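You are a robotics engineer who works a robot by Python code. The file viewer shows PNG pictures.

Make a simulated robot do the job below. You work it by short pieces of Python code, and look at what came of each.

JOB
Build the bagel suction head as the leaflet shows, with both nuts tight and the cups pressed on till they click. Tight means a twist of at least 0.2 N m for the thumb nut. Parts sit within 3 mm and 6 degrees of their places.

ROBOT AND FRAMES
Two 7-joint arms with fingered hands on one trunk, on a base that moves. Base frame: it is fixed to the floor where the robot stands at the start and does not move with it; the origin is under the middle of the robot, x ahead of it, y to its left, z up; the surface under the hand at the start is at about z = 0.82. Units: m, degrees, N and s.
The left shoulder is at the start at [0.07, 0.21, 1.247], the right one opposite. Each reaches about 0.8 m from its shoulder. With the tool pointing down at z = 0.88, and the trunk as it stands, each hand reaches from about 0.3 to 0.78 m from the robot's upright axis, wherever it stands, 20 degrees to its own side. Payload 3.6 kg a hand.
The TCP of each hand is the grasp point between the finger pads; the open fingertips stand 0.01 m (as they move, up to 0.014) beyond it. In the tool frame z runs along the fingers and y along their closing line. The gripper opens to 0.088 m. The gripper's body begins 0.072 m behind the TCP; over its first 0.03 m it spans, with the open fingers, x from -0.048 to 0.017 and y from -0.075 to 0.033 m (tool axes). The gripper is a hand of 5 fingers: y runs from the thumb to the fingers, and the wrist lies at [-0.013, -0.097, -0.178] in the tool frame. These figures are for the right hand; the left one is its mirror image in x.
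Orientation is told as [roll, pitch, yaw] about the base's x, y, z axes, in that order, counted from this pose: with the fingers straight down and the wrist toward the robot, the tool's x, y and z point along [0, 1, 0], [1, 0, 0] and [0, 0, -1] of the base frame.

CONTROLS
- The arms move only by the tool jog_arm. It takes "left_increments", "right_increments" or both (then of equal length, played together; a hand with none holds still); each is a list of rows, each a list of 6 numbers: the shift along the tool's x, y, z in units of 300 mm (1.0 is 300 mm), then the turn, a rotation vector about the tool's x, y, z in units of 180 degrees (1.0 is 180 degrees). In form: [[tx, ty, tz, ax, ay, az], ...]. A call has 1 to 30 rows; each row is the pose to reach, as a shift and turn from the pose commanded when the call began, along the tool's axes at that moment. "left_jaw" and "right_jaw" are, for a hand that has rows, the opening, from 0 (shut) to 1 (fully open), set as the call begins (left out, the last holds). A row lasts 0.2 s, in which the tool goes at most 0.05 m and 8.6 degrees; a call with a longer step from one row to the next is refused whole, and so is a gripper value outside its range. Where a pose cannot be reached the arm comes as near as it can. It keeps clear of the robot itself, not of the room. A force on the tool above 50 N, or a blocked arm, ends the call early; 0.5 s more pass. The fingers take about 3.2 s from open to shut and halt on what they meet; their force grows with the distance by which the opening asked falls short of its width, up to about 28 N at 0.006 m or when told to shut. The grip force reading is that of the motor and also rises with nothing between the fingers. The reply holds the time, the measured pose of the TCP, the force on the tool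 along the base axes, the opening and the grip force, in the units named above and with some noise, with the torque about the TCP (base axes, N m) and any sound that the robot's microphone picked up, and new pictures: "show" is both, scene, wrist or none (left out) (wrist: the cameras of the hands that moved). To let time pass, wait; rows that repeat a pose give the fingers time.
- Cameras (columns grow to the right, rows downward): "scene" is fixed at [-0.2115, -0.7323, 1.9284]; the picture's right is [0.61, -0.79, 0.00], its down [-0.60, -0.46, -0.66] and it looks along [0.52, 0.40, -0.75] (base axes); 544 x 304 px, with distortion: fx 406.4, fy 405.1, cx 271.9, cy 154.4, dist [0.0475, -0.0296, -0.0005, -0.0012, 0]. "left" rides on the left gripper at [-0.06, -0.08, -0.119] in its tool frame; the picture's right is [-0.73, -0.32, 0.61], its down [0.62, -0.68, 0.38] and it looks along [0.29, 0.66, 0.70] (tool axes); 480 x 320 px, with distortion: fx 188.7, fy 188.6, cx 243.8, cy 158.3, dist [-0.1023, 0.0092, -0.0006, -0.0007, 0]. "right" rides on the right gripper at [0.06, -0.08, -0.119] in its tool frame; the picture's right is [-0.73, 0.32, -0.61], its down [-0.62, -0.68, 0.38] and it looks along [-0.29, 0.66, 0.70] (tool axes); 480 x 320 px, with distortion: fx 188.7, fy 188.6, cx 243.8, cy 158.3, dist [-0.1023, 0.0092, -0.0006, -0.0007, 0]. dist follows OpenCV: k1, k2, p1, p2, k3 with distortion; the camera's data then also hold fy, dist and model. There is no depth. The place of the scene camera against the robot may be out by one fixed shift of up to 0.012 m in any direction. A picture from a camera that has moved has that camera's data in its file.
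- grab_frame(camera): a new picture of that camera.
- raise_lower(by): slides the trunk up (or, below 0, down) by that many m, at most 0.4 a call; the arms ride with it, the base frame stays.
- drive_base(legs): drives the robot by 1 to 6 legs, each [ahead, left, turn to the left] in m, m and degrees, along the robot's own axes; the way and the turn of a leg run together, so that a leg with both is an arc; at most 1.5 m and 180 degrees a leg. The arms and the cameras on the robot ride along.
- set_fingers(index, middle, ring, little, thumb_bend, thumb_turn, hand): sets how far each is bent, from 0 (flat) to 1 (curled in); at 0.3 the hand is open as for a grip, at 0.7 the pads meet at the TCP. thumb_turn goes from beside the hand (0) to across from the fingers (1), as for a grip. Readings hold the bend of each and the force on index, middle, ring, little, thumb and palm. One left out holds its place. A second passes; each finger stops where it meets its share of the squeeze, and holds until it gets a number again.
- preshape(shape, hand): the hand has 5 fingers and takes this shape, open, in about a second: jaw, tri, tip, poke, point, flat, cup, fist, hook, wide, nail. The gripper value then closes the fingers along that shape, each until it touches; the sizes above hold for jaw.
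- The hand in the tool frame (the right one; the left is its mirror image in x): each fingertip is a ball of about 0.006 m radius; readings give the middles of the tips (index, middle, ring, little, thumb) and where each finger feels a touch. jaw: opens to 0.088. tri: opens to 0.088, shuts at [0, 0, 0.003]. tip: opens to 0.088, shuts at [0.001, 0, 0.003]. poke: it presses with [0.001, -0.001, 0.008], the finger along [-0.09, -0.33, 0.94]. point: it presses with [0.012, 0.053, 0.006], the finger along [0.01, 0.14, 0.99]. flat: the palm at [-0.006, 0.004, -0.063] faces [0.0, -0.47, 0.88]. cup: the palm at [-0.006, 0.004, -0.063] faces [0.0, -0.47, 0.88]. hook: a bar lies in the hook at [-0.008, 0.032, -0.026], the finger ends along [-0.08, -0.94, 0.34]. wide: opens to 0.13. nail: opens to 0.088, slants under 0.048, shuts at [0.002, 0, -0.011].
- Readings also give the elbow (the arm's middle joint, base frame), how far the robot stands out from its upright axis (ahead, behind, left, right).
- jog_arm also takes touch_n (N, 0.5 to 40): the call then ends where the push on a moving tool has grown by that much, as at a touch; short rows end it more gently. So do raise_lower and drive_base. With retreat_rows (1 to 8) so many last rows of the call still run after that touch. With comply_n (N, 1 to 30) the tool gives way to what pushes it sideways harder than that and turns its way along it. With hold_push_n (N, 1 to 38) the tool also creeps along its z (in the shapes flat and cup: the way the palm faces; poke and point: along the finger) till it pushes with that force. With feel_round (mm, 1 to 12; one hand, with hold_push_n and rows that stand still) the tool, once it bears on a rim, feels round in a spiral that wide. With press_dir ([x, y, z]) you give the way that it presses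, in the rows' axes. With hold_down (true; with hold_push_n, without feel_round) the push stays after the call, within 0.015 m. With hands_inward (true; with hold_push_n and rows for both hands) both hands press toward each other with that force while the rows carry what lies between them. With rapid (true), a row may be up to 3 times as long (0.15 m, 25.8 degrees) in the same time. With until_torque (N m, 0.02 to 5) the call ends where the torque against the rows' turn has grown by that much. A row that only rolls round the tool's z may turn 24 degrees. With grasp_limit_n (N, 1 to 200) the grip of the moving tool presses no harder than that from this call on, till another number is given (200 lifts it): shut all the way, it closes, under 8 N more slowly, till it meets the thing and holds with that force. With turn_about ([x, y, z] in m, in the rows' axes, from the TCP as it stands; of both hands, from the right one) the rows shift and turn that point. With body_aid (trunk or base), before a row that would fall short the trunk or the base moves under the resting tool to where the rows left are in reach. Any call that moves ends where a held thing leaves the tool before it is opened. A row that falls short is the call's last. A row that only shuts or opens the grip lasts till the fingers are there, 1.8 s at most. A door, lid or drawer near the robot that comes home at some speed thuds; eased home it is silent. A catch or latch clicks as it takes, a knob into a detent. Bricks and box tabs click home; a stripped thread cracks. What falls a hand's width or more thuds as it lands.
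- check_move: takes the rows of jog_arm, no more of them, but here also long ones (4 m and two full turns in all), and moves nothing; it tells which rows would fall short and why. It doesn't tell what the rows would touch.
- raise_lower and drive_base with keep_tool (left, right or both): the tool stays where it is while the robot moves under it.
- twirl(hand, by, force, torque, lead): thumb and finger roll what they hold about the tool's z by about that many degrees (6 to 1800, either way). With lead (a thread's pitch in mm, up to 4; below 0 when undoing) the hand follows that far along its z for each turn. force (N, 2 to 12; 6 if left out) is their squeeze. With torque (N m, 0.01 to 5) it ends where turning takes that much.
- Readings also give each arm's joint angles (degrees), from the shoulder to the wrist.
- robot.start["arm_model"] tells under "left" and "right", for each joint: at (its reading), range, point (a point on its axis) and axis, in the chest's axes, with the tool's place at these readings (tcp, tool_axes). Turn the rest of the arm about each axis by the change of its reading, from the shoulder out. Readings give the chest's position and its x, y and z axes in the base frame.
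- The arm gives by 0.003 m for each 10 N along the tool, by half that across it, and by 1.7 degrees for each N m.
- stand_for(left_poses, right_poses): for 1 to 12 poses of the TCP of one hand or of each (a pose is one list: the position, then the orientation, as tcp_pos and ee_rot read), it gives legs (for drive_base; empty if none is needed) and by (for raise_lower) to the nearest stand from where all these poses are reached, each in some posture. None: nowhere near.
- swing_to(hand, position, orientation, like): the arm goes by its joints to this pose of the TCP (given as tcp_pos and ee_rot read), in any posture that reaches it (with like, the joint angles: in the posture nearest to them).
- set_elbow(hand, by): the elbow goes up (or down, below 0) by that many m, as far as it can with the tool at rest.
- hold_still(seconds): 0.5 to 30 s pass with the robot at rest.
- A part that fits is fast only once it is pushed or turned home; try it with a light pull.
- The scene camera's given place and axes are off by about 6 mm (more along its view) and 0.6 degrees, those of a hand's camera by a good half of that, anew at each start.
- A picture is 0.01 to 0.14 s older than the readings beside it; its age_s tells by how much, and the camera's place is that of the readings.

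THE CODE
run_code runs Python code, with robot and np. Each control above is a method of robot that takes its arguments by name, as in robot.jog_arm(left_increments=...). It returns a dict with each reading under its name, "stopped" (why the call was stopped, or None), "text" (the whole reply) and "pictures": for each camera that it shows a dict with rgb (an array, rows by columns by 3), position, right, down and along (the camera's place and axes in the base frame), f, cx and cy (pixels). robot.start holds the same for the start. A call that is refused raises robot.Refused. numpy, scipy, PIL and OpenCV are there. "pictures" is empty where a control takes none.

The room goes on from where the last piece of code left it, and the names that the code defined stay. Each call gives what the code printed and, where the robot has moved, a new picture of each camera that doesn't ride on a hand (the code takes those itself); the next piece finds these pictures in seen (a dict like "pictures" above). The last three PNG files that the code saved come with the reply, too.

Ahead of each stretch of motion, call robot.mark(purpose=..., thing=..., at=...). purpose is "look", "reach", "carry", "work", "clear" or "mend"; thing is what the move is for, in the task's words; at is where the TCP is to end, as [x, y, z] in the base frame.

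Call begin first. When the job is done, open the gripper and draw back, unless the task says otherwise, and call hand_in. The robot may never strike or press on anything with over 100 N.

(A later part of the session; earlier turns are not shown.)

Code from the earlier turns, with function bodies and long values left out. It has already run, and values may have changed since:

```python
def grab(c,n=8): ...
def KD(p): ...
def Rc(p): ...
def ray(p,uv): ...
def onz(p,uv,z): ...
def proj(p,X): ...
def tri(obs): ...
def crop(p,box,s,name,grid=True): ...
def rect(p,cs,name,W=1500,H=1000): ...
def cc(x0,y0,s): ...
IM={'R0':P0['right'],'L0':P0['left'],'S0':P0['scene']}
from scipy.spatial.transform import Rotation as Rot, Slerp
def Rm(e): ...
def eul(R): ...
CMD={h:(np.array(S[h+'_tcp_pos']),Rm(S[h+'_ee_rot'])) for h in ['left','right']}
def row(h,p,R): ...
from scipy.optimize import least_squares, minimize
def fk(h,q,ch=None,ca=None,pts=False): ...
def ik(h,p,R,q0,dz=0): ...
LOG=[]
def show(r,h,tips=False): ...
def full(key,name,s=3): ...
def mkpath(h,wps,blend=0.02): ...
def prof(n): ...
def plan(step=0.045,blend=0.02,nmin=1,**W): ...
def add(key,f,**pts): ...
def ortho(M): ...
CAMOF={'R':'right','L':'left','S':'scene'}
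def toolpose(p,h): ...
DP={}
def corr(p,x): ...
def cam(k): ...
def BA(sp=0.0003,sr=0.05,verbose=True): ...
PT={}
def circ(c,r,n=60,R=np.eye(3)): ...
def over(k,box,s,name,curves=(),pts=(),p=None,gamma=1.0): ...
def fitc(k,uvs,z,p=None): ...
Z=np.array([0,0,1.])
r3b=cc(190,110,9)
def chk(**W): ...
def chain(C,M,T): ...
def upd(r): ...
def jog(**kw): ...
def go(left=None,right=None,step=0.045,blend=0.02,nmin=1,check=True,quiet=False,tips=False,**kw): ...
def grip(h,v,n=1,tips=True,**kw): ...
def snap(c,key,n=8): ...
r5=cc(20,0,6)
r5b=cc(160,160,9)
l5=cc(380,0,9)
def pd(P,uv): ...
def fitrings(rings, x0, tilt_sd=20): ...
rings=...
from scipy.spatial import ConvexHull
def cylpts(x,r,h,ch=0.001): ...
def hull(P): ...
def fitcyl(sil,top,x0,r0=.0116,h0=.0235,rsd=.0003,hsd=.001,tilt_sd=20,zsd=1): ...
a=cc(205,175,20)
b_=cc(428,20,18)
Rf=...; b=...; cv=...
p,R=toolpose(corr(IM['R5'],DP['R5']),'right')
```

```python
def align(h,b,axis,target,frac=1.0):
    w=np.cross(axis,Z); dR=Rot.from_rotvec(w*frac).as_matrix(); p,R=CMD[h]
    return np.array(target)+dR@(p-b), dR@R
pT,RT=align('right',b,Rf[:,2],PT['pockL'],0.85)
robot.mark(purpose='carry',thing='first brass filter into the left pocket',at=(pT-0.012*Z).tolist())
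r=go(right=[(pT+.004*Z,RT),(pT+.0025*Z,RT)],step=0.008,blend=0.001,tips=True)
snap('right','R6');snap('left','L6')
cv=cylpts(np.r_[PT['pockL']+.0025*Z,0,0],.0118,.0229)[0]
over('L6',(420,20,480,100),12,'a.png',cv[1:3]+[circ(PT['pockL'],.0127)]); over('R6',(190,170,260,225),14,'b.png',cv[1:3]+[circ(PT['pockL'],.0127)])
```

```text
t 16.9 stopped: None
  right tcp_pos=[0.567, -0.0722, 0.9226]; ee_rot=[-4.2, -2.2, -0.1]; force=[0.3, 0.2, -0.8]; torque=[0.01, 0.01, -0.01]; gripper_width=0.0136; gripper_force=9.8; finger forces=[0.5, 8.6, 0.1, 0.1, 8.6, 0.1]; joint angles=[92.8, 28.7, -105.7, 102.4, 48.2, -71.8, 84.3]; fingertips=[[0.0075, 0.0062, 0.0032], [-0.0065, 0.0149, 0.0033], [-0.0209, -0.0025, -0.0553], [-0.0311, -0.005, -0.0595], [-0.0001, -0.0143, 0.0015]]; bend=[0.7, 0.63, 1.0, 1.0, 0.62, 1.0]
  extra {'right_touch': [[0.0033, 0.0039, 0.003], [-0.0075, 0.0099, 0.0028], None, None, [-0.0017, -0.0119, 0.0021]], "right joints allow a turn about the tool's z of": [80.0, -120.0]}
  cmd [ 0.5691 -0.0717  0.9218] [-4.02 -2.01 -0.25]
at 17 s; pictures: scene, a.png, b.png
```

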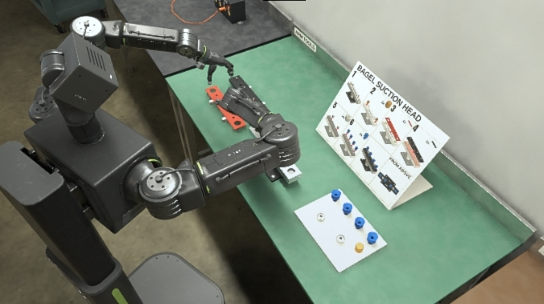

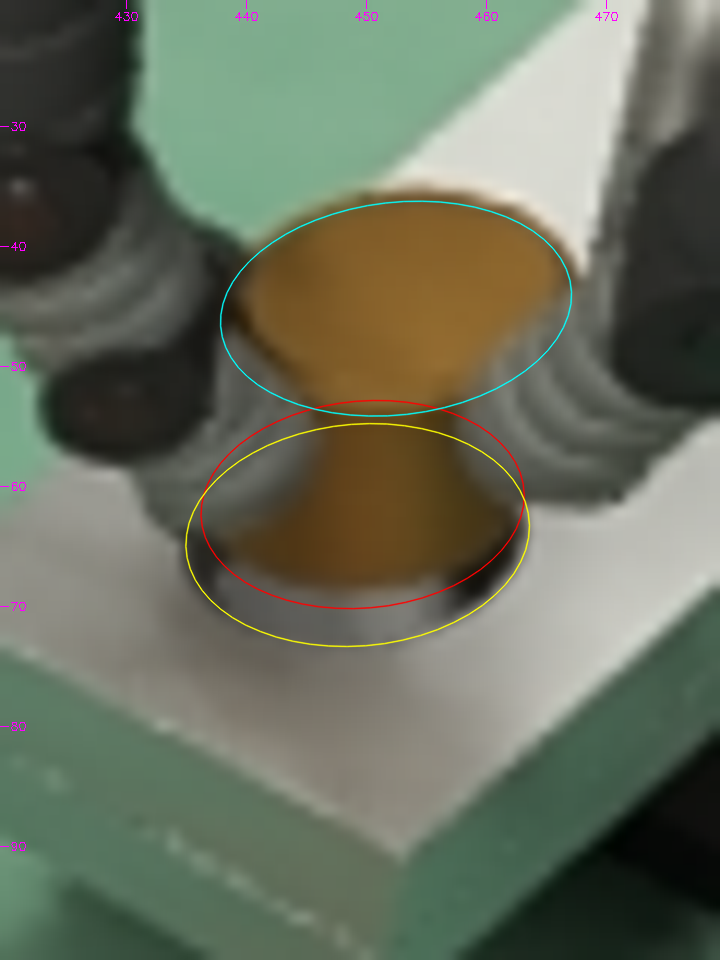

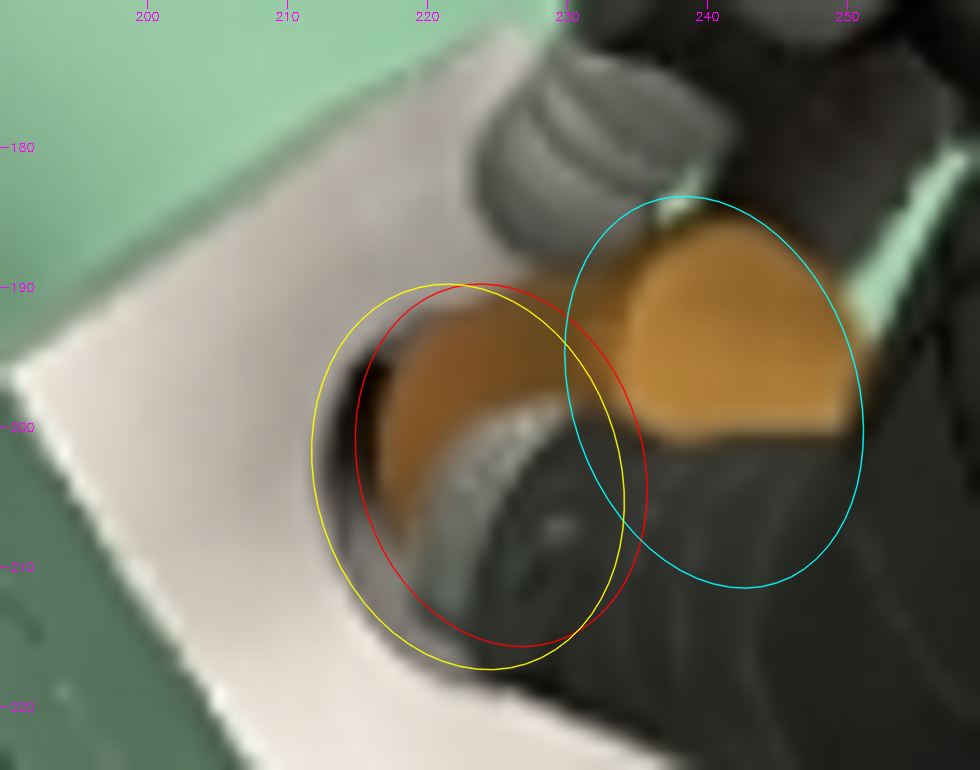

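```python
p,R=CMD['right']
r=go(right=[(p+[0,0.0006,-0.002],R),(p+[0,0.0006,-0.018],R)],step=0.003,blend=0.001,touch_n=4,tips=True)
snap('right','R7');snap('left','L7')
cv=cylpts(np.r_[PT['pockL']-.012*Z,0,0],.0118,.0229)[0]
over('L7',(420,20,480,100),12,'a.png',cv[2:3]+[circ(PT['pockL'],.0127)]); over('R7',(190,170,260,225),14,'b.png',cv[2:3]+[circ(PT['pockL'],.0127)])
```

```text
t 18.7 stopped: stopped in row 6 (right hand): the force on the tool changed by as much as was asked; the commanded pose now lies on the row's line, as far along as the tool got
  right tcp_pos=[0.5697, -0.0691, 0.9158]; ee_rot=[-4.2, -2.1, -0.1]; force=[-0.5, -0.5, -1.0]; torque=[0.0, 0.0, -0.04]; gripper_width=0.013; gripper_force=10.0; finger forces=[1.6, 7.2, 0.1, 0.1, 7.5, 0.0]; joint angles=[91.8, 28.2, -105.7, 101.5, 47.4, -71.4, 84.4]; fingertips=[[0.0056, 0.0041, 0.002], [-0.0069, 0.014, 0.002], [-0.0209, -0.0025, -0.0553], [-0.0311, -0.005, -0.0595], [-0.0002, -0.0155, 0.0033]]; bend=[0.71, 0.64, 1.0, 1.0, 0.62, 1.0]
  extra {'right_touch': [[0.0023, 0.0019, 0.0017], [-0.008, 0.0104, 0.0018], None, None, [-0.0019, -0.0109, 0.0022]], "right joints allow a turn about the tool's z of": [80.0, -120.0], 'stopped in row 6 (right hand)': "the force on the tool changed by as much as was asked; the commanded pose now lies on the row's line, as far along as the tool got"}
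  cmd [ 0.5691 -0.0711  0.9161] [-4.02 -2.01 -0.25]
at 19 s; pictures: scene, a.png, b.png
```

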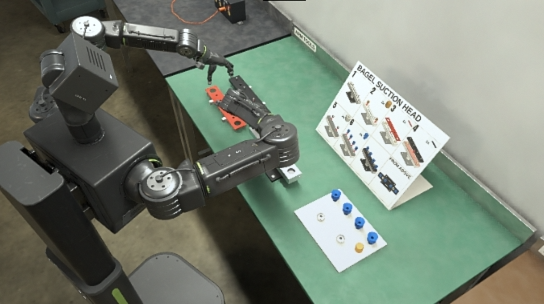

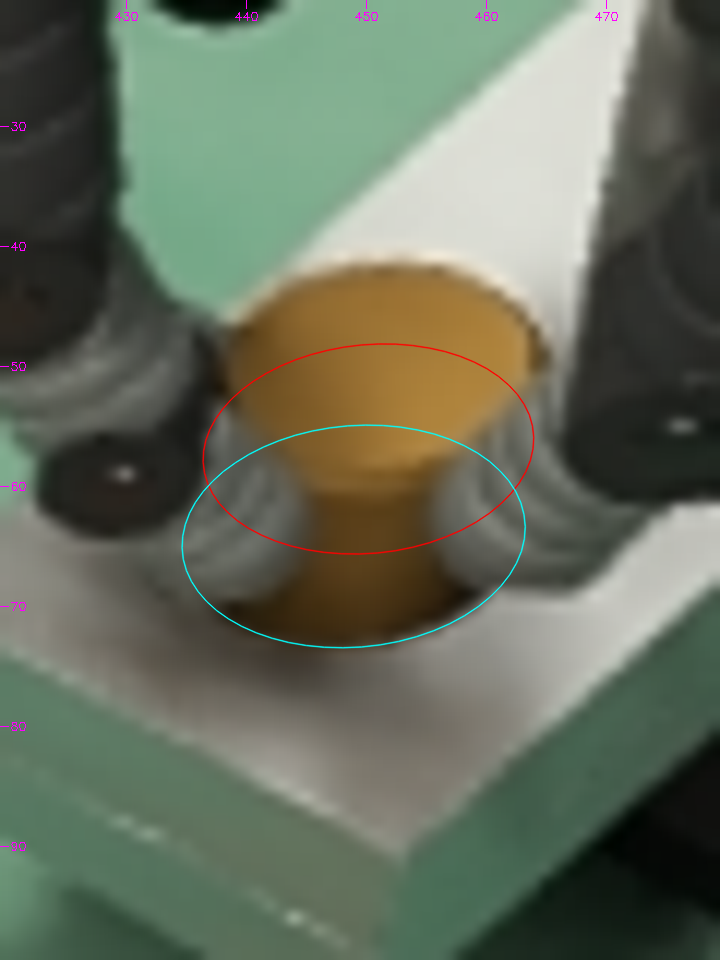

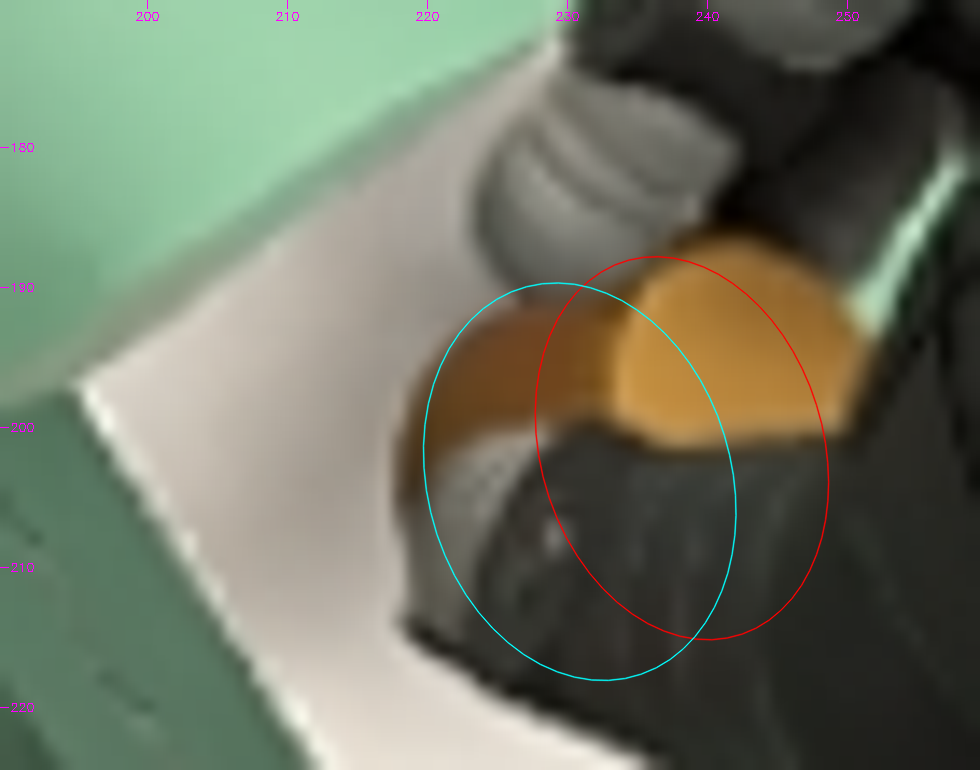

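```python
p,R=CMD['right']
r=go(right=[(p+[0,0,-0.012],R)],step=0.0025,blend=0.001,touch_n=7,tips=True)
snap('right','R7');snap('left','L7')
over('L7',(420,20,480,100),12,'a.png',cv[2:3]+[circ(PT['pockL'],.0127)]); over('R7',(190,170,260,225),14,'b.png',cv[2:3]+[circ(PT['pockL'],.0127)])
```

```text
t 21.1 stopped: stopped in row 8 (right hand): the force on the tool changed by as much as was asked; the commanded pose now lies on the row's line, as far along as the tool got
  right tcp_pos=[0.569, -0.0687, 0.9061]; ee_rot=[-4.2, -2.1, 0.0]; force=[1.2, 2.4, 0.9]; torque=[0.03, 0.01, 0.0]; gripper_width=0.0108; gripper_force=9.8; finger forces=[0.0, 5.7, 0.0, 0.0, 5.5, 0.0]; joint angles=[90.6, 28.0, -105.8, 101.3, 46.2, -71.2, 84.9]; fingertips=[[0.0061, 0.0009, 0.0013], [-0.0077, 0.0123, 0.0023], [-0.021, -0.0039, -0.0549], [-0.0311, -0.005, -0.0595], [0.0007, -0.0101, 0.0003]]; bend=[0.72, 0.65, 1.0, 1.0, 0.65, 1.0]
  extra {'right_touch': [None, [-0.0094, 0.0093, 0.0031], None, None, [-0.0024, -0.0073, 0.0022]], "right joints allow a turn about the tool's z of": [80.0, -120.0], 'stopped in row 8 (right hand)': "the force on the tool changed by as much as was asked; the commanded pose now lies on the row's line, as far along as the tool got"}
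  cmd [ 0.5691 -0.0711  0.9058] [-4.02 -2.01 -0.25]
at 21 s; pictures: scene, a.png, b.png
```

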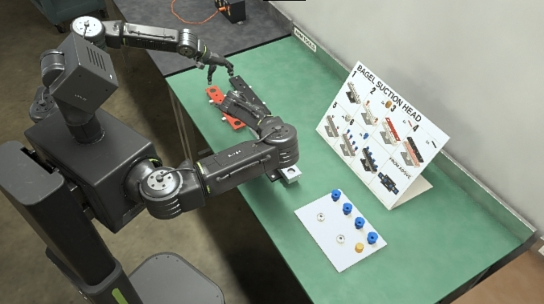

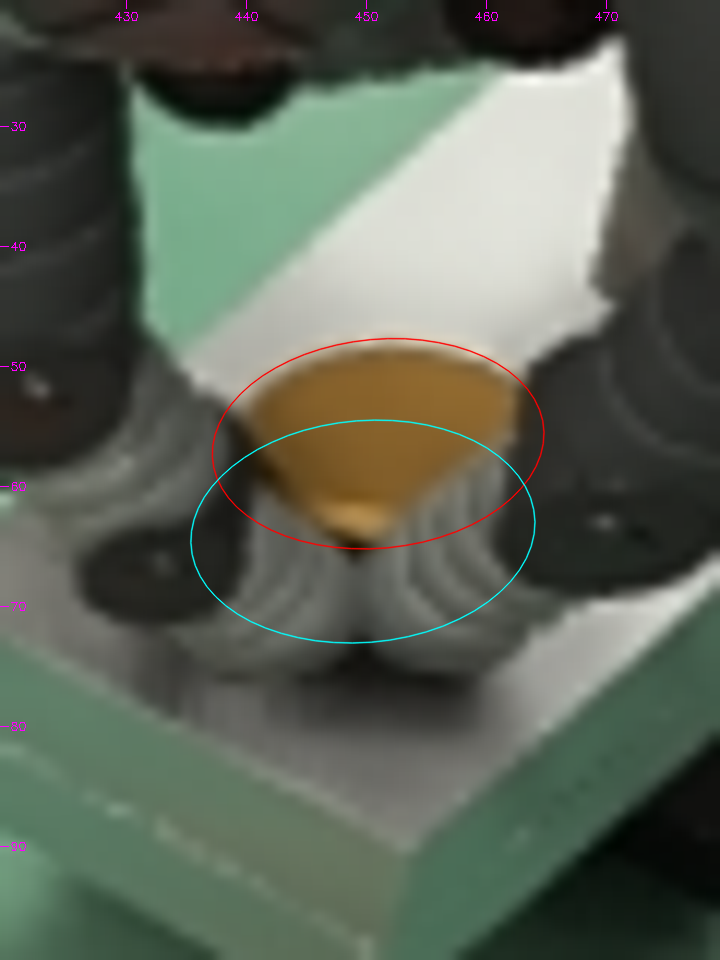

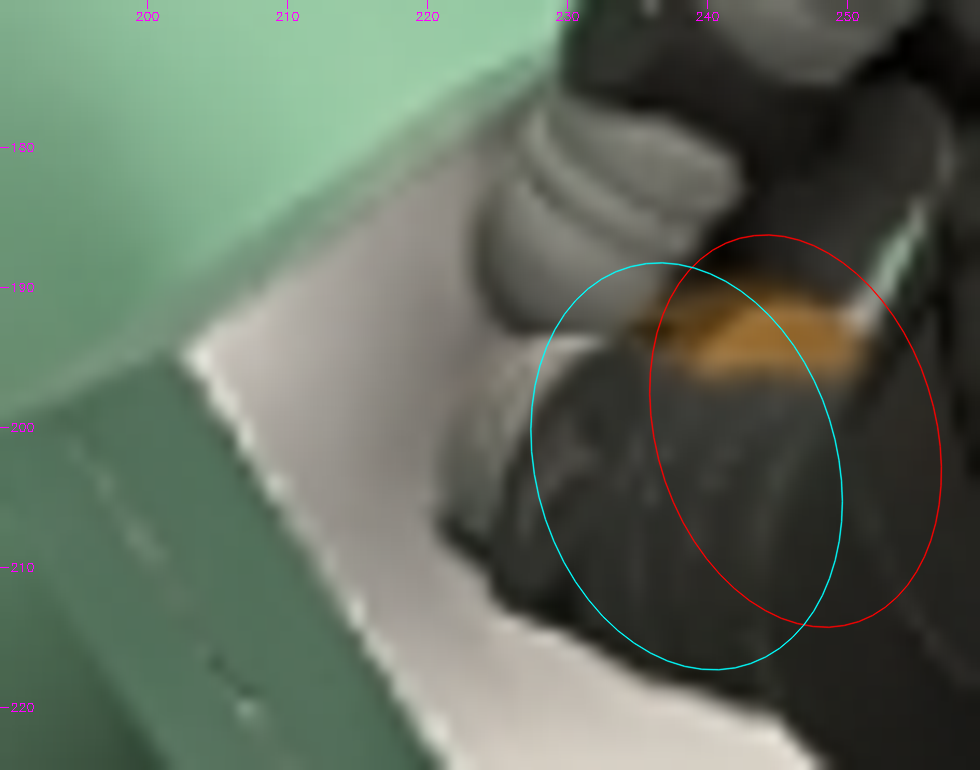

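```python
p,R=CMD['right']
robot.mark(purpose='clear',thing='first brass filter',at=(p+.07*Z).tolist())
r=grip('right',0.45,tips=False,grasp_limit_n=200)
Rg=Rm([0,0,-20]); g=PT['fil2']+np.array([0.0004,-0.0008,0])-Rg[:,1]*0.0003; g[2]=0.849
robot.mark(purpose='reach',thing='second brass filter',at=g.tolist())
r=go(right=[(np.r_[p[:2],0.975],Rm([0,0,0])),([0.49,-0.29,0.965],Rm([0,0,-6])),(g+.06*Z,Rg),(g+.025*Z,Rg)],blend=0.025,tips=True)
snap('right','R8');snap('left','L8')
over('L8',(420,20,480,100),12,'a.png',cv[2:3]+[circ(PT['pockL'],.0127)])
over('R8',(60,20,290,290),4,'b.png',[circ(PT['fil2'],.0118),circ(PT['fil2']-.023*Z,.0118)],[PT[n] for n in['nut1','nut2','fil2','cup1','cup2','cup3','cup4','matNR']])
```

```text
t 23.0 stopped: None
  right tcp_pos=[0.5681, -0.0686, 0.9054]; ee_rot=[-4.2, -2.2, -0.1]; force=[-0.3, 0.4, 0.5]; torque=[-0.01, -0.03, 0.0]; gripper_width=0.0397; gripper_force=0.0; finger forces=[0.0, 0.1, 0.0, 0.1, 0.0, 0.1]; joint angles=[90.5, 28.1, -105.9, 101.4, 46.0, -71.2, 85.0]
  extra {'left_mean force': [0.14, -0.08, 0.07], 'right_mean force': [0.57, 0.89, 0.23], "right joints allow a turn about the tool's z of": [80.0, -120.0]}
t 27.9 stopped: None
  right tcp_pos=[0.4052, -0.5874, 0.8741]; ee_rot=[0.2, 0.0, -20.0]; force=[0.0, -0.8, -0.6]; torque=[0.02, 0.01, -0.01]; gripper_width=0.0397; gripper_force=0.1; finger forces=[0.0, 0.1, 0.1, 0.0, 0.0, 0.1]; joint angles=[96.6, 101.5, -115.9, 96.2, 70.6, -35.8, 25.6]; fingertips=[[0.0074, 0.0263, 0.003], [-0.0082, 0.026, 0.0026], [-0.0218, -0.0064, -0.0473], [-0.03, -0.0069, -0.0523], [0.0002, -0.0269, 0.0027]]; bend=[0.52, 0.52, 0.95, 0.96, 0.5, 1.0]
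  extra {"right joints allow a turn about the tool's z of": [70.0, -90.0]}
  cmd [ 0.4081 -0.5894  0.874 ] [  0.   0. -20.]
at 28 s; pictures: scene, a.png, b.png
```

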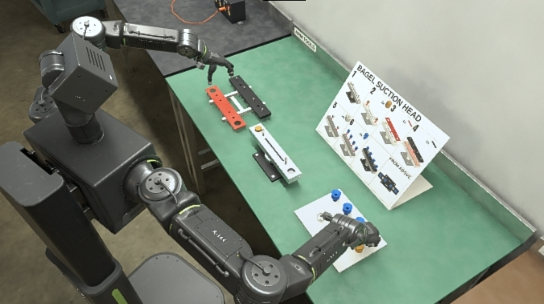

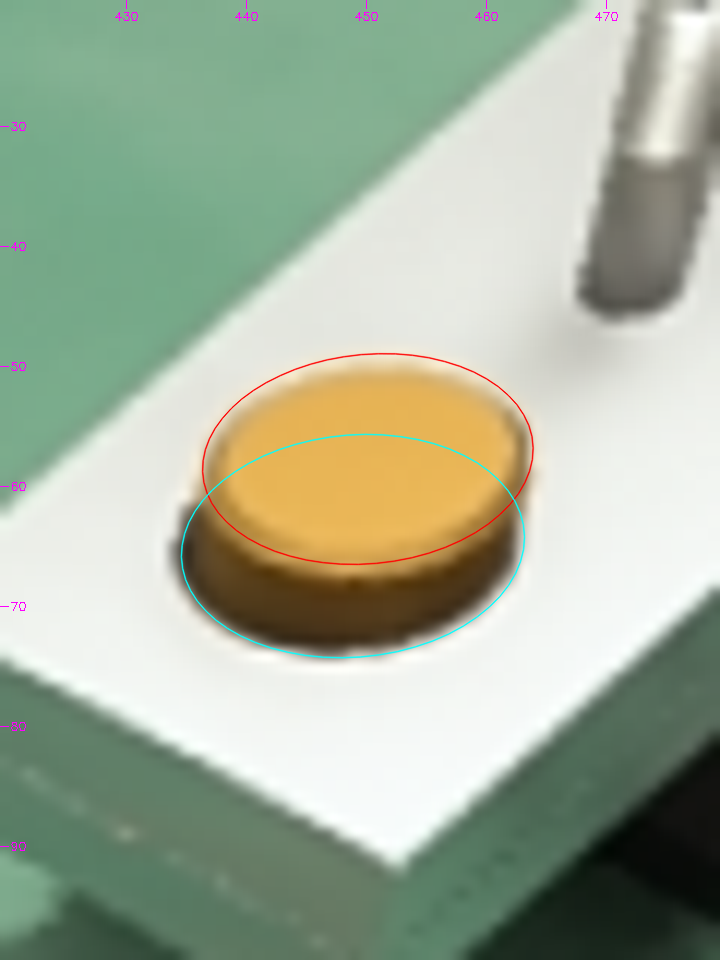

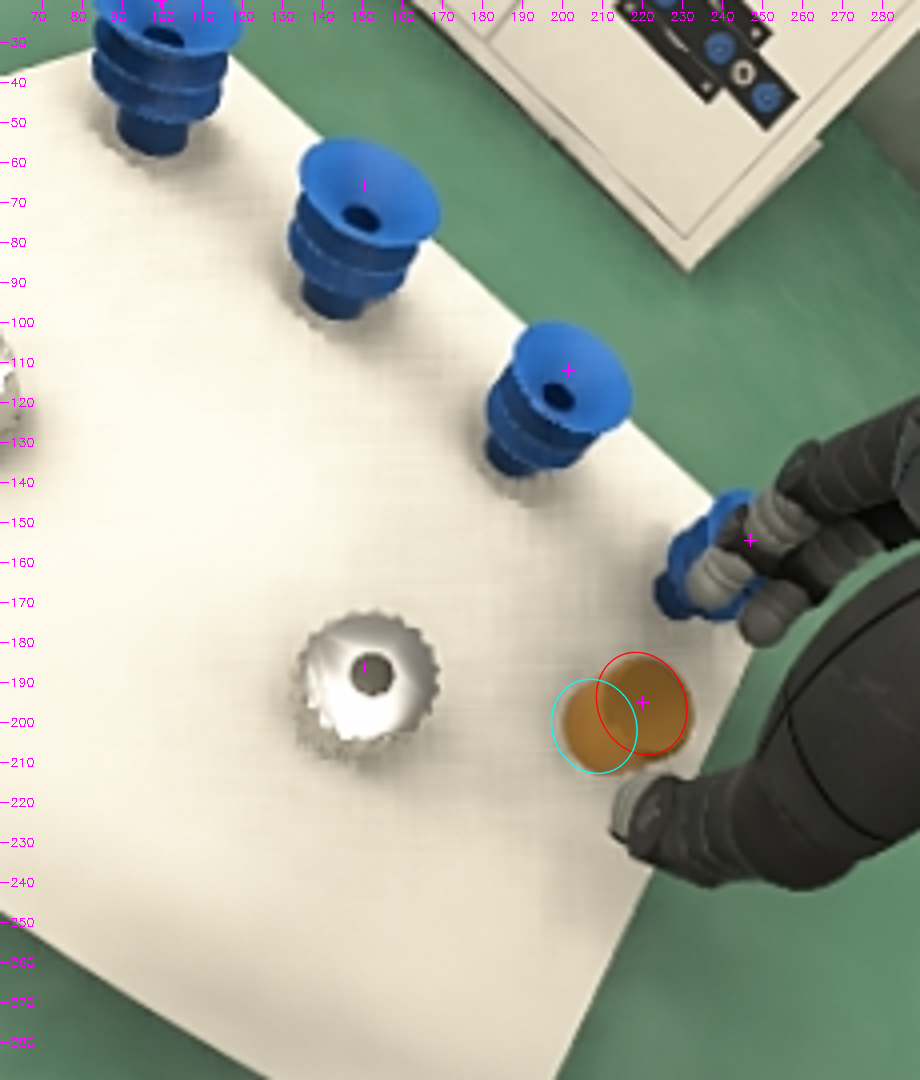

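```python
snap('scene','S8')
r8=cc(60,20,4)
add('R8',r8,nut2=(372,675),cup2=(370,193),cup3=(573,377),fil2=(650,707),leafBR=(688,271))
# the left hand has not moved: average its camera poses
def avgpose(keys):
    pos=np.mean([IM[k]['position'] for k in keys],0); R=ortho(sum(Rc(IM[k]) for k in keys)); print('pose sd',np.std([IM[k]['position'] for k in keys],0))
    for k in keys: IM[k]['position']=pos; IM[k]['right'],IM[k]['down'],IM[k]['along']=R
avgpose(['L2','L5','L6','L7','L8'])
print([l['left_tcp_pos'] for l in LOG])
BA(0.0008,0.08,False)
print({n:PT[n] for n in['fil1','fil2','pockL','pockR','cup4','nut2']})
def tp(k): return toolpose(corr(IM[k],DP[k]),CAMOF[k[0]])
p,R=tp('R8'); print(p,eul(R),CMD['right'][0])
# knuckle height
p7,R7=toolpose(IM['R7'],'right'); o,d=ray(cam('L7'),(437.7,23.5)); ot=R7.T@(o-p7); dt=R7.T@d; print(ot+dt*(-0.022-ot[0])/dt[0])
for yaw in[-80,45]: print(yaw,chk(right=[(g+.028*Z,Rm([0,0,yaw])),(g,Rm([0,0,yaw]))]))
crop(IM['S8'],(290,180,395,280),8,'a.png')
```

```text
pose sd [0.0004 0.0006 0.0004]
[[0.5314, -0.058, 1.1092], [0.5312, -0.058, 1.1089], [0.6243, 0.1389, 0.9804], [0.6236, 0.1377, 0.9815], [0.6236, 0.1377, 0.9815], [0.6252, 0.1393, 0.9806], [0.6253, 0.1394, 0.9807], [0.625, 0.1393, 0.9808], [0.6256, 0.1397, 0.9803], [0.6252, 0.1395, 0.9807], [0.6249, 0.1386, 0.9807]]
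right [3.8662 1.7674 0.363 ] [ 0.2397 -0.0452  0.0109] sd [0.5497 0.4882 1.3927]
left [-2.3175 -3.4191  6.9102] [-0.0667 -0.1314  0.0579] sd [0.6725 0.6539 1.628 ]
scene [ 0.8607  2.6875 -3.7434] [-0.1836  0.222  -0.0195] sd [5.0327 4.8316 3.1755]
rms 0.41462615329282326
{'fil1': array([ 0.355 , -0.5649,  0.8503]), 'fil2': array([ 0.4078, -0.5891,  0.8503]), 'pockL': array([ 0.5681, -0.0808,  0.8964]), 'pockR': array([ 0.4846, -0.2846,  0.8964]), 'cup4': array([ 0.4509, -0.6054,  0.8653]), 'nut2': array([ 0.3991, -0.5306,  0.8464])}
[ 0.4053 -0.5884  0.8737] [  0.2555   0.0525 -19.9191] [ 0.4081 -0.5894  0.874 ]
[-0.022   0.0169 -0.0307]
-80 every row is in reach
45 every row is in reach
at 28 s; pictures: scene, a.png
```

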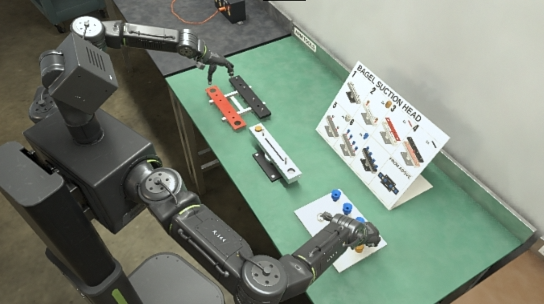

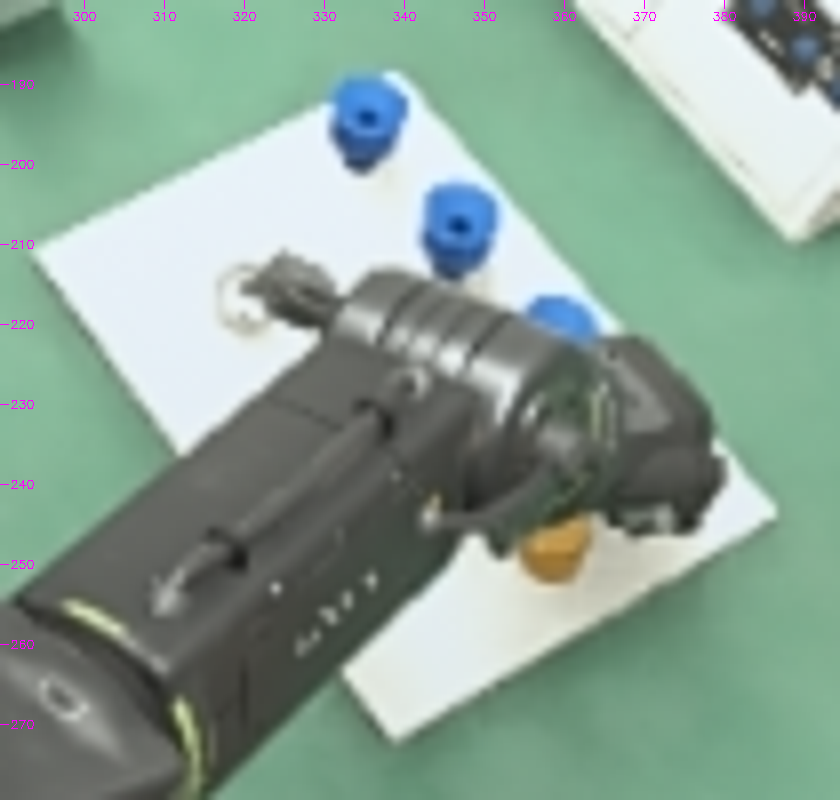

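```python
CMD['right']=(np.array([0.4053,-0.5882,0.8738]),Rm([0.1,0,-20]))
Rg=Rm([0,0,42]); g=PT['fil2']+np.array([0.0003,-0.0004,0])-Rg[:,1]*0.0003; g[2]=0.849
r=go(right=[(g+.032*Z,Rm([0,0,0])),(g+.026*Z,Rg),(g,Rg)],step=0.04,blend=0.01,tips=True)
snap('right','R9')
over('R9',(60,0,400,290),4,'b.png',[circ(PT['fil2'],.0118),circ(PT['fil2']-.023*Z,.0118)],[PT[n] for n in PT if n[0] not in 'gp'])
print(tp('R9')[0],eul(tp('R9')[1]))
```

```text
t 31.0 stopped: None
  right tcp_pos=[0.4099, -0.5887, 0.8509]; ee_rot=[-0.1, 0.0, 42.0]; force=[0.3, 0.4, 0.6]; torque=[0.02, -0.01, -0.01]; gripper_width=0.0397; gripper_force=0.1; finger forces=[0.1, 0.1, 0.1, 0.0, 0.0, 0.0]; joint angles=[92.7, 84.7, -123.8, 60.6, 149.1, -57.1, -92.0]; fingertips=[[0.0074, 0.0263, 0.003], [-0.0082, 0.026, 0.0026], [-0.0218, -0.0064, -0.0473], [-0.03, -0.0069, -0.0523], [0.0002, -0.0269, 0.0027]]; bend=[0.52, 0.52, 0.95, 0.96, 0.5, 1.0]
  extra {"right joints allow a turn about the tool's z of": [40.0, -20.0]}
  cmd [ 0.4079 -0.5897  0.849 ] [ 0.  0. 42.]
[ 0.4082 -0.5899  0.8496] [ 0.0646  0.191  41.9931]
at 31 s; pictures: scene, b.png
```

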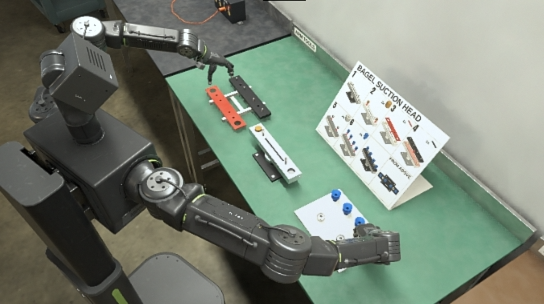

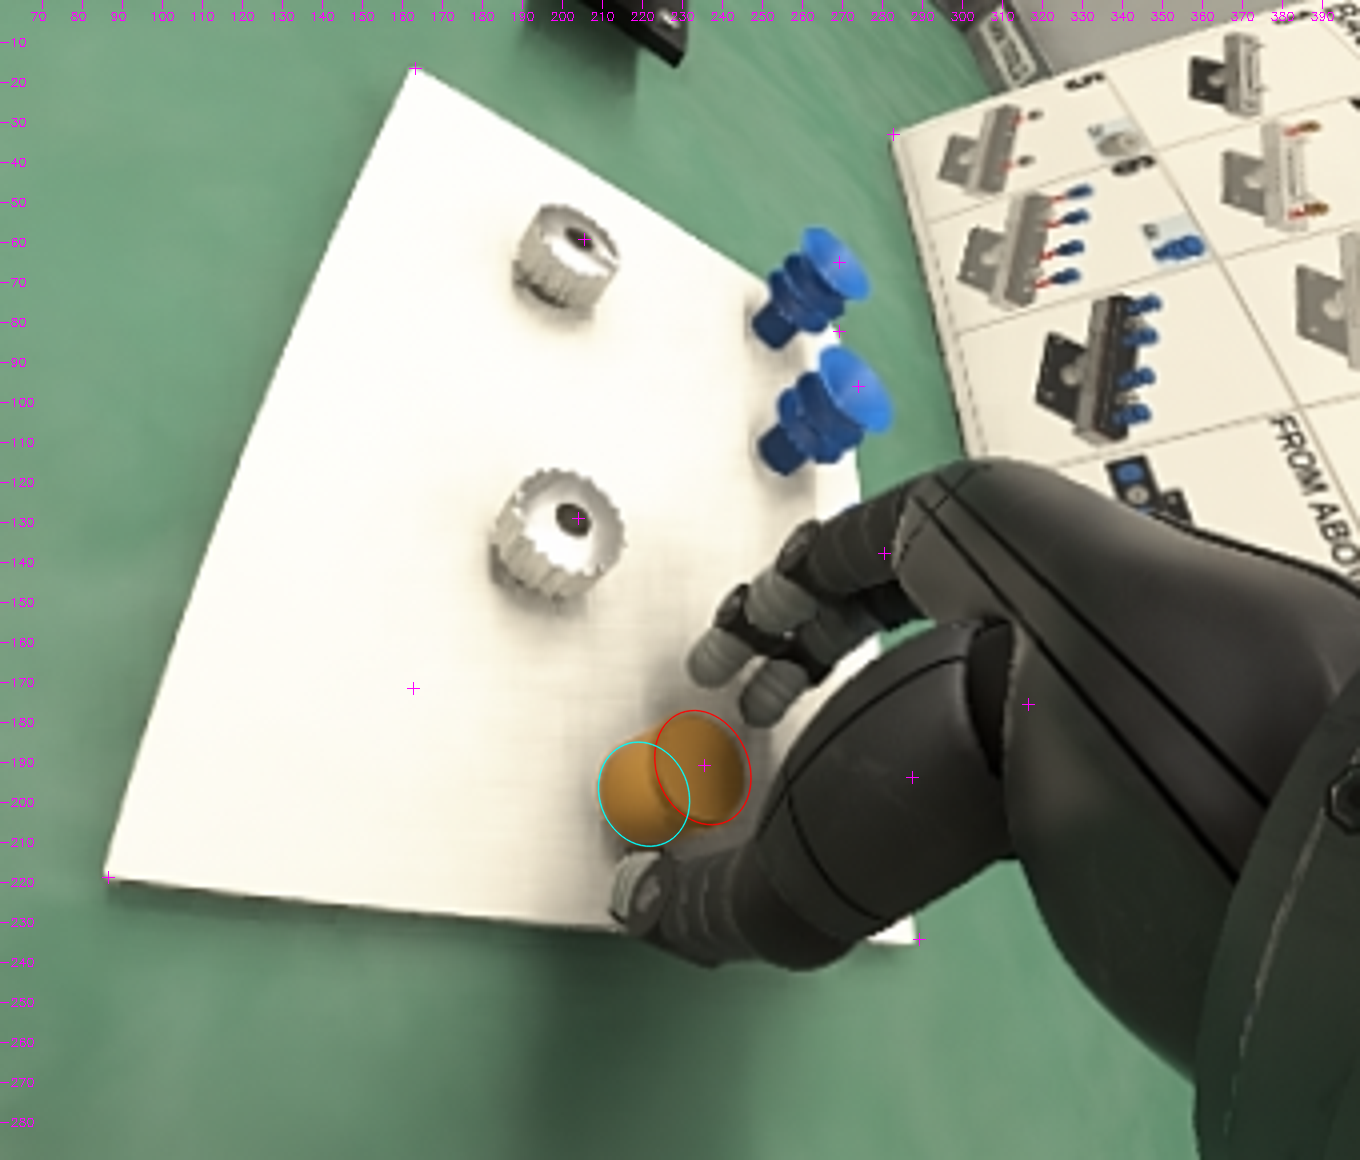

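```python
r9=cc(60,0,4)
add('R9',r9,nut1=(579,238),nut2=(573,519),cup1=(835,264),cup2=(856,389),fil2=(699,770),matNL=(411,66),matNR=(104,876),matFR=(917,944),leafBL=(891,136))
r=grip('right',0.0165/0.088,n=2)
snap('right','R10'); crop(IM['R10'],(190,140,280,240),9,'b.png')
BA(0.0007,0.08,False)
print({n:PT[n] for n in['fil2','pockL','pockR','cup4','nut2']})
```

```text
t 32.9 stopped: None
  right tcp_pos=[0.4089, -0.5897, 0.8509]; ee_rot=[-0.1, 0.0, 42.0]; force=[-0.1, 0.9, 0.5]; torque=[-0.02, -0.01, -0.01]; gripper_width=0.0196; gripper_force=16.1; finger forces=[8.7, 7.5, 0.1, 0.1, 14.8, 0.0]; joint angles=[92.6, 84.6, -123.8, 60.4, 149.2, -57.1, -92.1]; fingertips=[[0.0075, 0.0163, 0.0024], [-0.0074, 0.0164, 0.0015], [-0.0206, -0.0057, -0.054], [-0.031, -0.0067, -0.0581], [0.0008, -0.0126, 0.0018]]; bend=[0.61, 0.62, 1.0, 1.0, 0.61, 1.0]
  extra {'left_mean force': [0.03, 0.05, 0.0], 'right_mean force': [-0.1, -0.09, 0.2], 'right_touch': [[0.0059, 0.0133, 0.003], [-0.006, 0.0133, 0.0035], None, None, [0.0012, -0.0091, 0.0017]], "right joints allow a turn about the tool's z of": [40.0, -20.0]}
right [3.9493 1.7388 0.5264] [ 0.2027 -0.0458  0.0082] sd [0.4942 0.4585 1.027 ]
left [-2.3804 -3.4108  7.2115] [-0.0705 -0.1043  0.0671] sd [0.6587 0.6386 1.3531]
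scene [ 0.8473  2.1697 -4.4063] [-0.2141  0.2272 -0.0018] sd [4.9636 4.7393 2.9192]
rms 0.42393092511216757
{'fil2': array([ 0.4079, -0.5896,  0.8496]), 'pockL': array([ 0.5683, -0.0808,  0.8961]), 'pockR': array([ 0.4847, -0.2847,  0.896 ]), 'cup4': array([ 0.451 , -0.6058,  0.8647]), 'nut2': array([ 0.3988, -0.5307,  0.8465])}
at 33 s; pictures: scene, b.png
```

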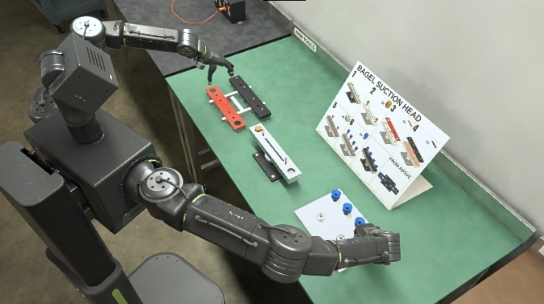

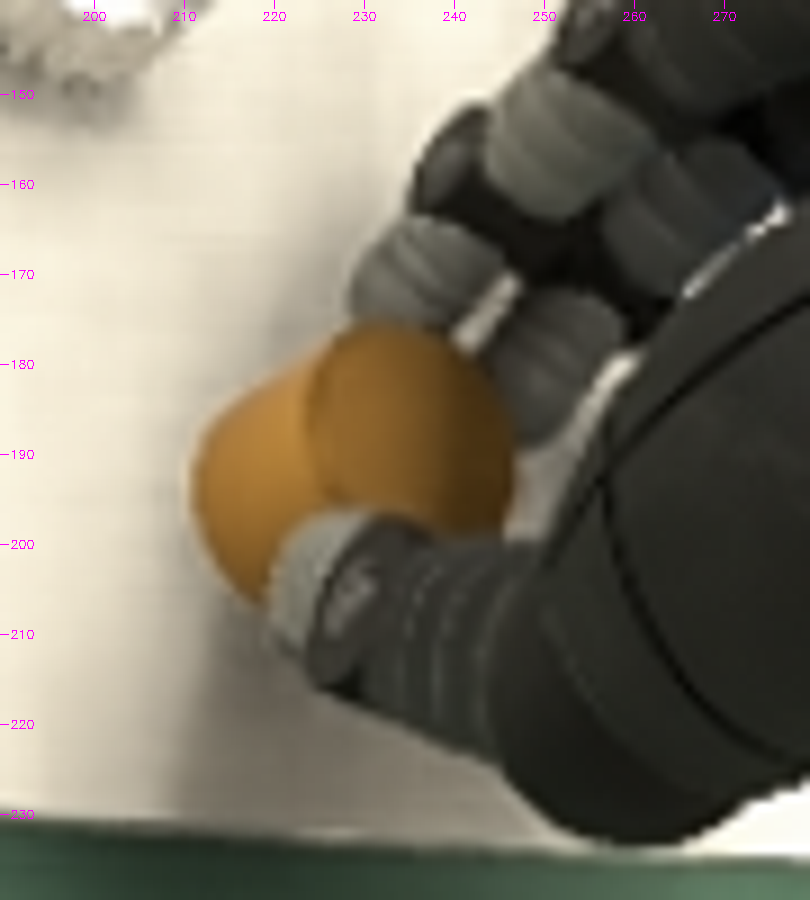

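```python
Rp=Rm([0,0,0]); off=np.array([0.0005,0.0028,0.0228]); tgt=PT['pockR']+0.005*Z-Rp@off
p0,Ra=CMD['right']
robot.mark(purpose='carry',thing='second brass filter into the right pocket',at=(tgt-0.017*Z).tolist())
r=go(right=[(np.r_[p0[:2],0.915],Ra),(np.r_[tgt[:2]-[.02,.06],0.955],Rp),(np.r_[tgt[:2],0.955],Rp),(tgt,Rp)],blend=0.02,tips=True)
snap('right','R11')
cv=cylpts(np.r_[PT['pockR']+.005*Z,0,0],.0118,.0229)[0]
over('R11',(0,0,330,290),4,'a.png',pts=[PT[n] for n in PT if n[0] in 'bs'])
over('R11',(190,165,270,245),12,'b.png',cv[1:3]+[circ(PT['pockR'],.0127)])
print(tp('R11')[0],eul(tp('R11')[1]))
```

```text
t 36.1 stopped: None
  right tcp_pos=[0.4844, -0.2838, 0.9238]; ee_rot=[-0.1, -0.3, 0.4]; force=[0.2, 1.4, -1.3]; torque=[-0.02, 0.02, -0.02]; gripper_width=0.0188; gripper_force=11.1; finger forces=[4.9, 4.3, 0.0, 0.0, 8.4, 0.1]; joint angles=[93.1, 74.2, -106.3, 124.2, 49.4, -57.3, 63.3]; fingertips=[[0.0064, 0.0165, 0.0027], [-0.0075, 0.0152, 0.0031], [-0.0213, -0.0044, -0.0551], [-0.0313, -0.0042, -0.0585], [0.0009, -0.0143, 0.0021]]; bend=[0.61, 0.62, 1.0, 1.0, 0.62, 1.0]
  extra {'right_touch': [[0.0066, 0.012, 0.003], [-0.0062, 0.0114, 0.0032], None, None, [-0.0001, -0.0098, 0.0019]], "right joints allow a turn about the tool's z of": [90.0, -130.0]}
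  cmd [ 0.4819 -0.2852  0.9238] [0. 0. 0.]
[ 0.484  -0.2838  0.9234] [-0.0346 -0.2368  0.3508]
at 36 s; pictures: scene, a.png, b.png
```

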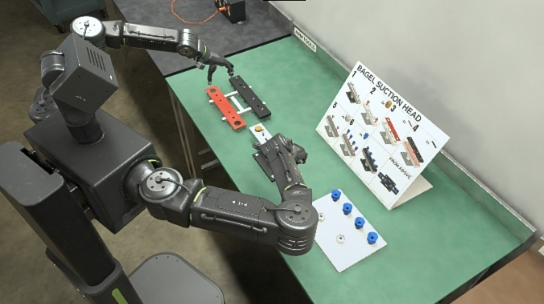

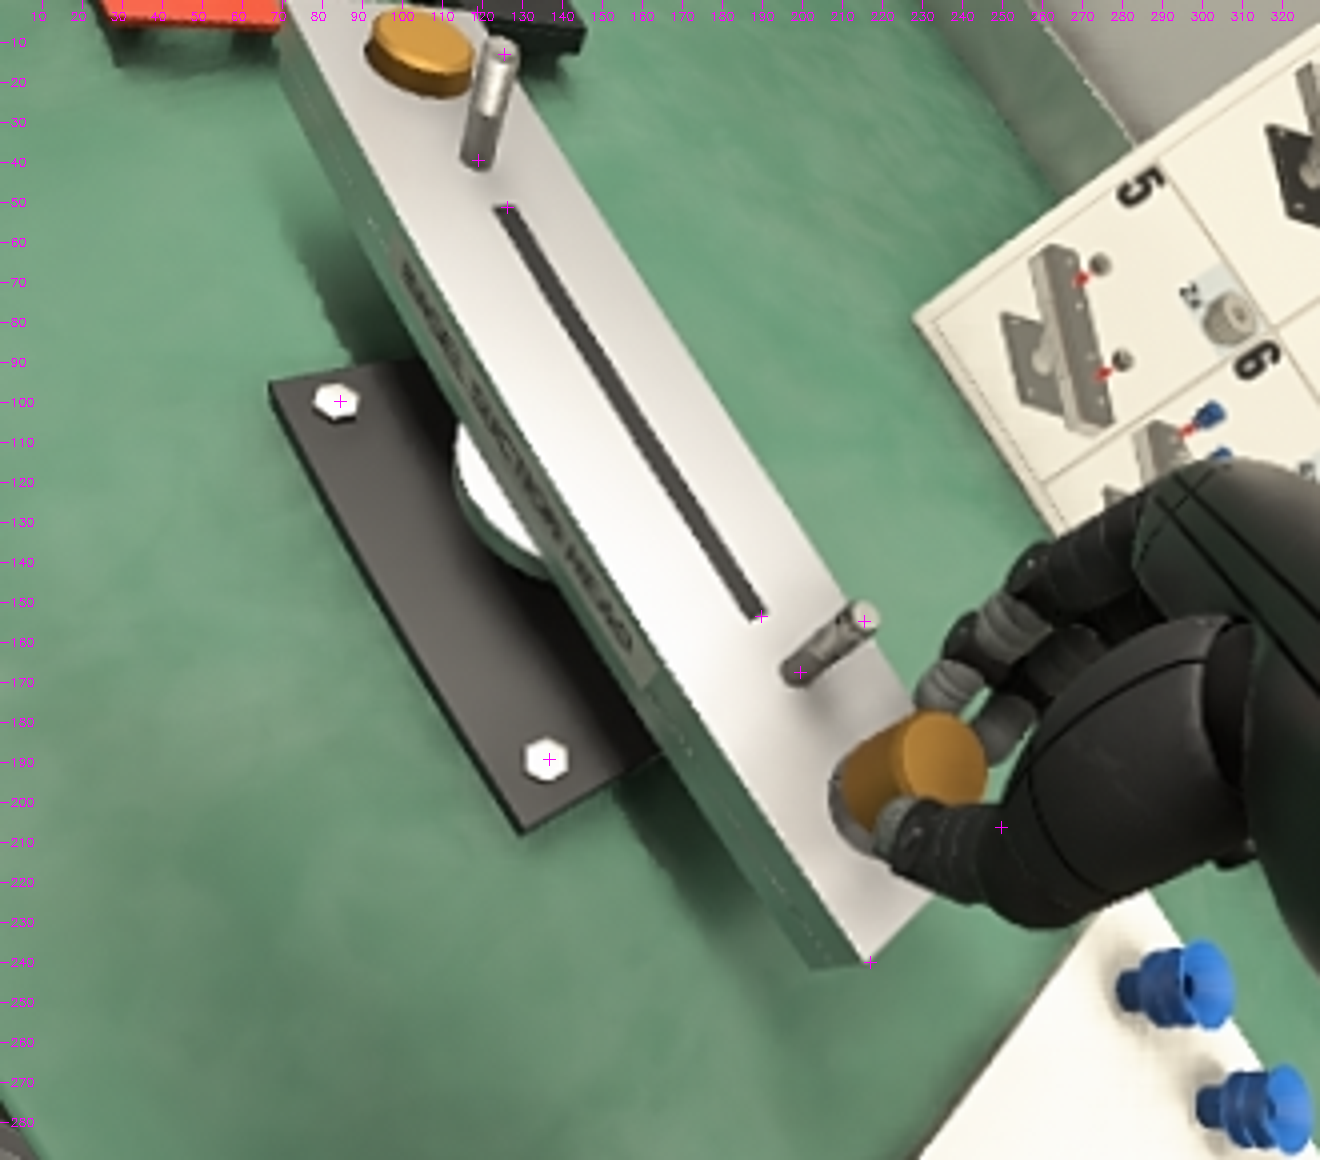

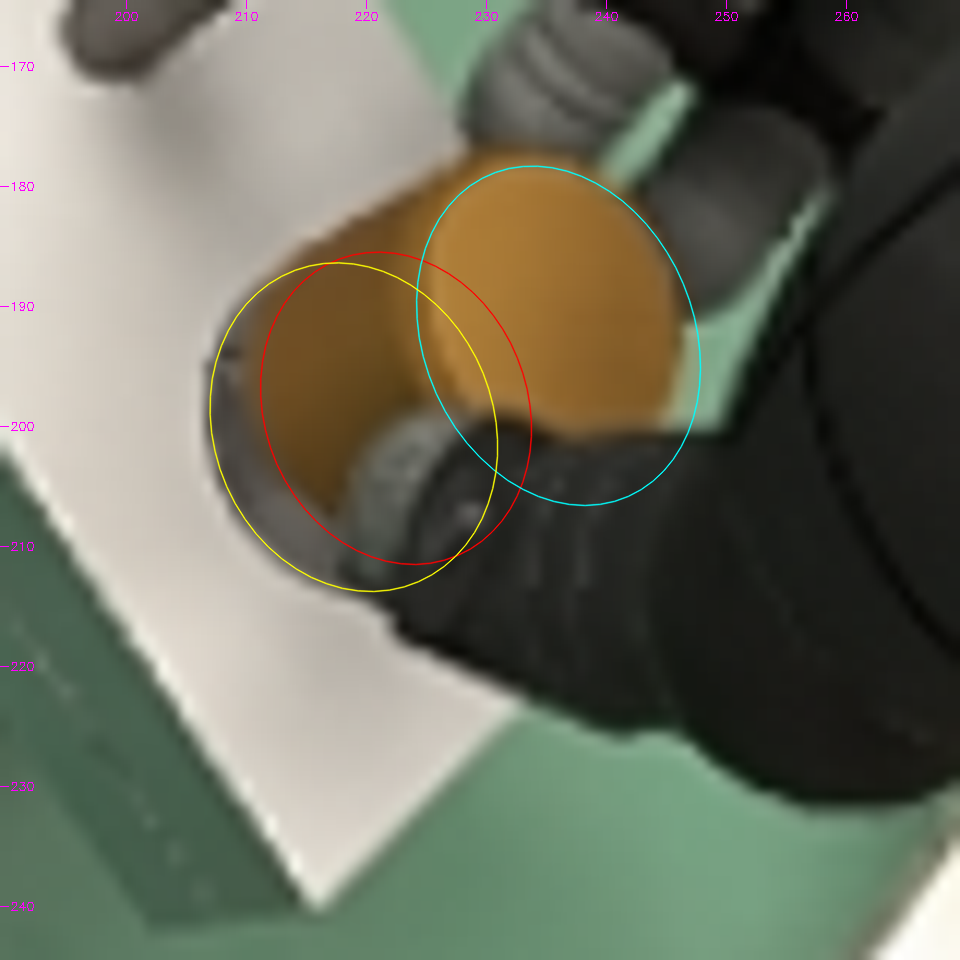

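```python
f4=cc(0,0,4); a=cc(190,165,12)
add('R11',f4,boltL=(336,401),boltR=(546,759),slotL=(503,206),slotR=(759,616),bodyNR=(866,964),studRb=(797,672),studRt=(864,618),studLb=(477,161),studLt=(503,48),leafBL=(912,316))
BA(0.0007,0.08,False)
p,R=tp('R11'); print(p,eul(R))
b,Rf,cv=fitcyl({'R11':[a(*x) for x in[(325,515),(275,460),(243,380),(250,310),(300,255),(400,197),(470,156),(530,148),(600,172),(650,235),(680,330),(672,400)]]},{'R11':[a(*x) for x in[(415,300),(425,220),(440,390)]]},p+R@off,r0=.0118,h0=.0229,hsd=.0003,tilt_sd=2,zsd=.0004)
print(b-PT['pockR'])
d=PT['pockR']-b; d[2]=0
assert np.linalg.norm(d)<0.004
p,R=CMD['right']
r=go(right=[(p+d-.002*Z,R),(p+d-0.021*Z,R)],step=0.003,blend=0.001,touch_n=6,tips=True)
snap('right','R12'); over('R12',(170,140,290,260),8,'b.png',[circ(PT['pockR']+.009*Z,.0118),circ(PT['pockR'],.0127)])
```

```text
right [3.9867 1.7864 0.5808] [ 0.2134 -0.0521  0.0024] sd [0.4863 0.4467 1.0178]
left [-2.3564 -3.471   7.0622] [-0.0985 -0.1093  0.0706] sd [0.6509 0.633  1.2764]
scene [ 0.7405  1.9216 -4.7813] [-0.2242  0.2254 -0.0105] sd [4.9538 4.7065 2.8807]
rms 0.4221724296169549
[ 0.4843 -0.2843  0.9233] [-0.0533 -0.2509  0.3369]
base [ 0.4858 -0.2832  0.9005] axis [ 0.0196 -0.0297  0.9994] r,h [0.0116 0.023 ] rms 0.54 sd [0.0004 0.0003 0.0004 0.0154 0.0189 0.0001 0.0003]
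[0.0012 0.0014 0.0044]
t 38.9 stopped: stopped in row 10 (right hand): the force on the tool changed by as much as was asked; the commanded pose now lies on the row's line, as far along as the tool got
  right tcp_pos=[0.4839, -0.2861, 0.9054]; ee_rot=[-0.2, 0.1, -0.1]; force=[-0.7, 0.1, 2.4]; torque=[0.02, -0.06, 0.02]; gripper_width=0.0187; gripper_force=10.4; finger forces=[8.7, 4.2, 0.0, 0.1, 9.1, 0.1]; joint angles=[90.6, 73.7, -106.9, 123.3, 46.6, -56.1, 65.1]; fingertips=[[0.0067, 0.0152, 0.0027], [-0.0075, 0.0152, 0.0031], [-0.0213, -0.0044, -0.0551], [-0.0313, -0.0042, -0.0585], [-0.0004, -0.0138, 0.0019]]; bend=[0.61, 0.62, 1.0, 1.0, 0.62, 1.0]
  extra {'right_touch': [[0.0074, 0.0132, 0.0049], [-0.006, 0.0118, 0.0027], None, None, [0.0, -0.0096, 0.0021]], "right joints allow a turn about the tool's z of": [100.0, -140.0], 'stopped in row 10 (right hand)': "the force on the tool changed by as much as was asked; the commanded pose now lies on the row's line, as far along as the tool got"}
  cmd [ 0.4839 -0.2861  0.9047] [0. 0. 0.]
at 39 s; pictures: scene, b.png
```

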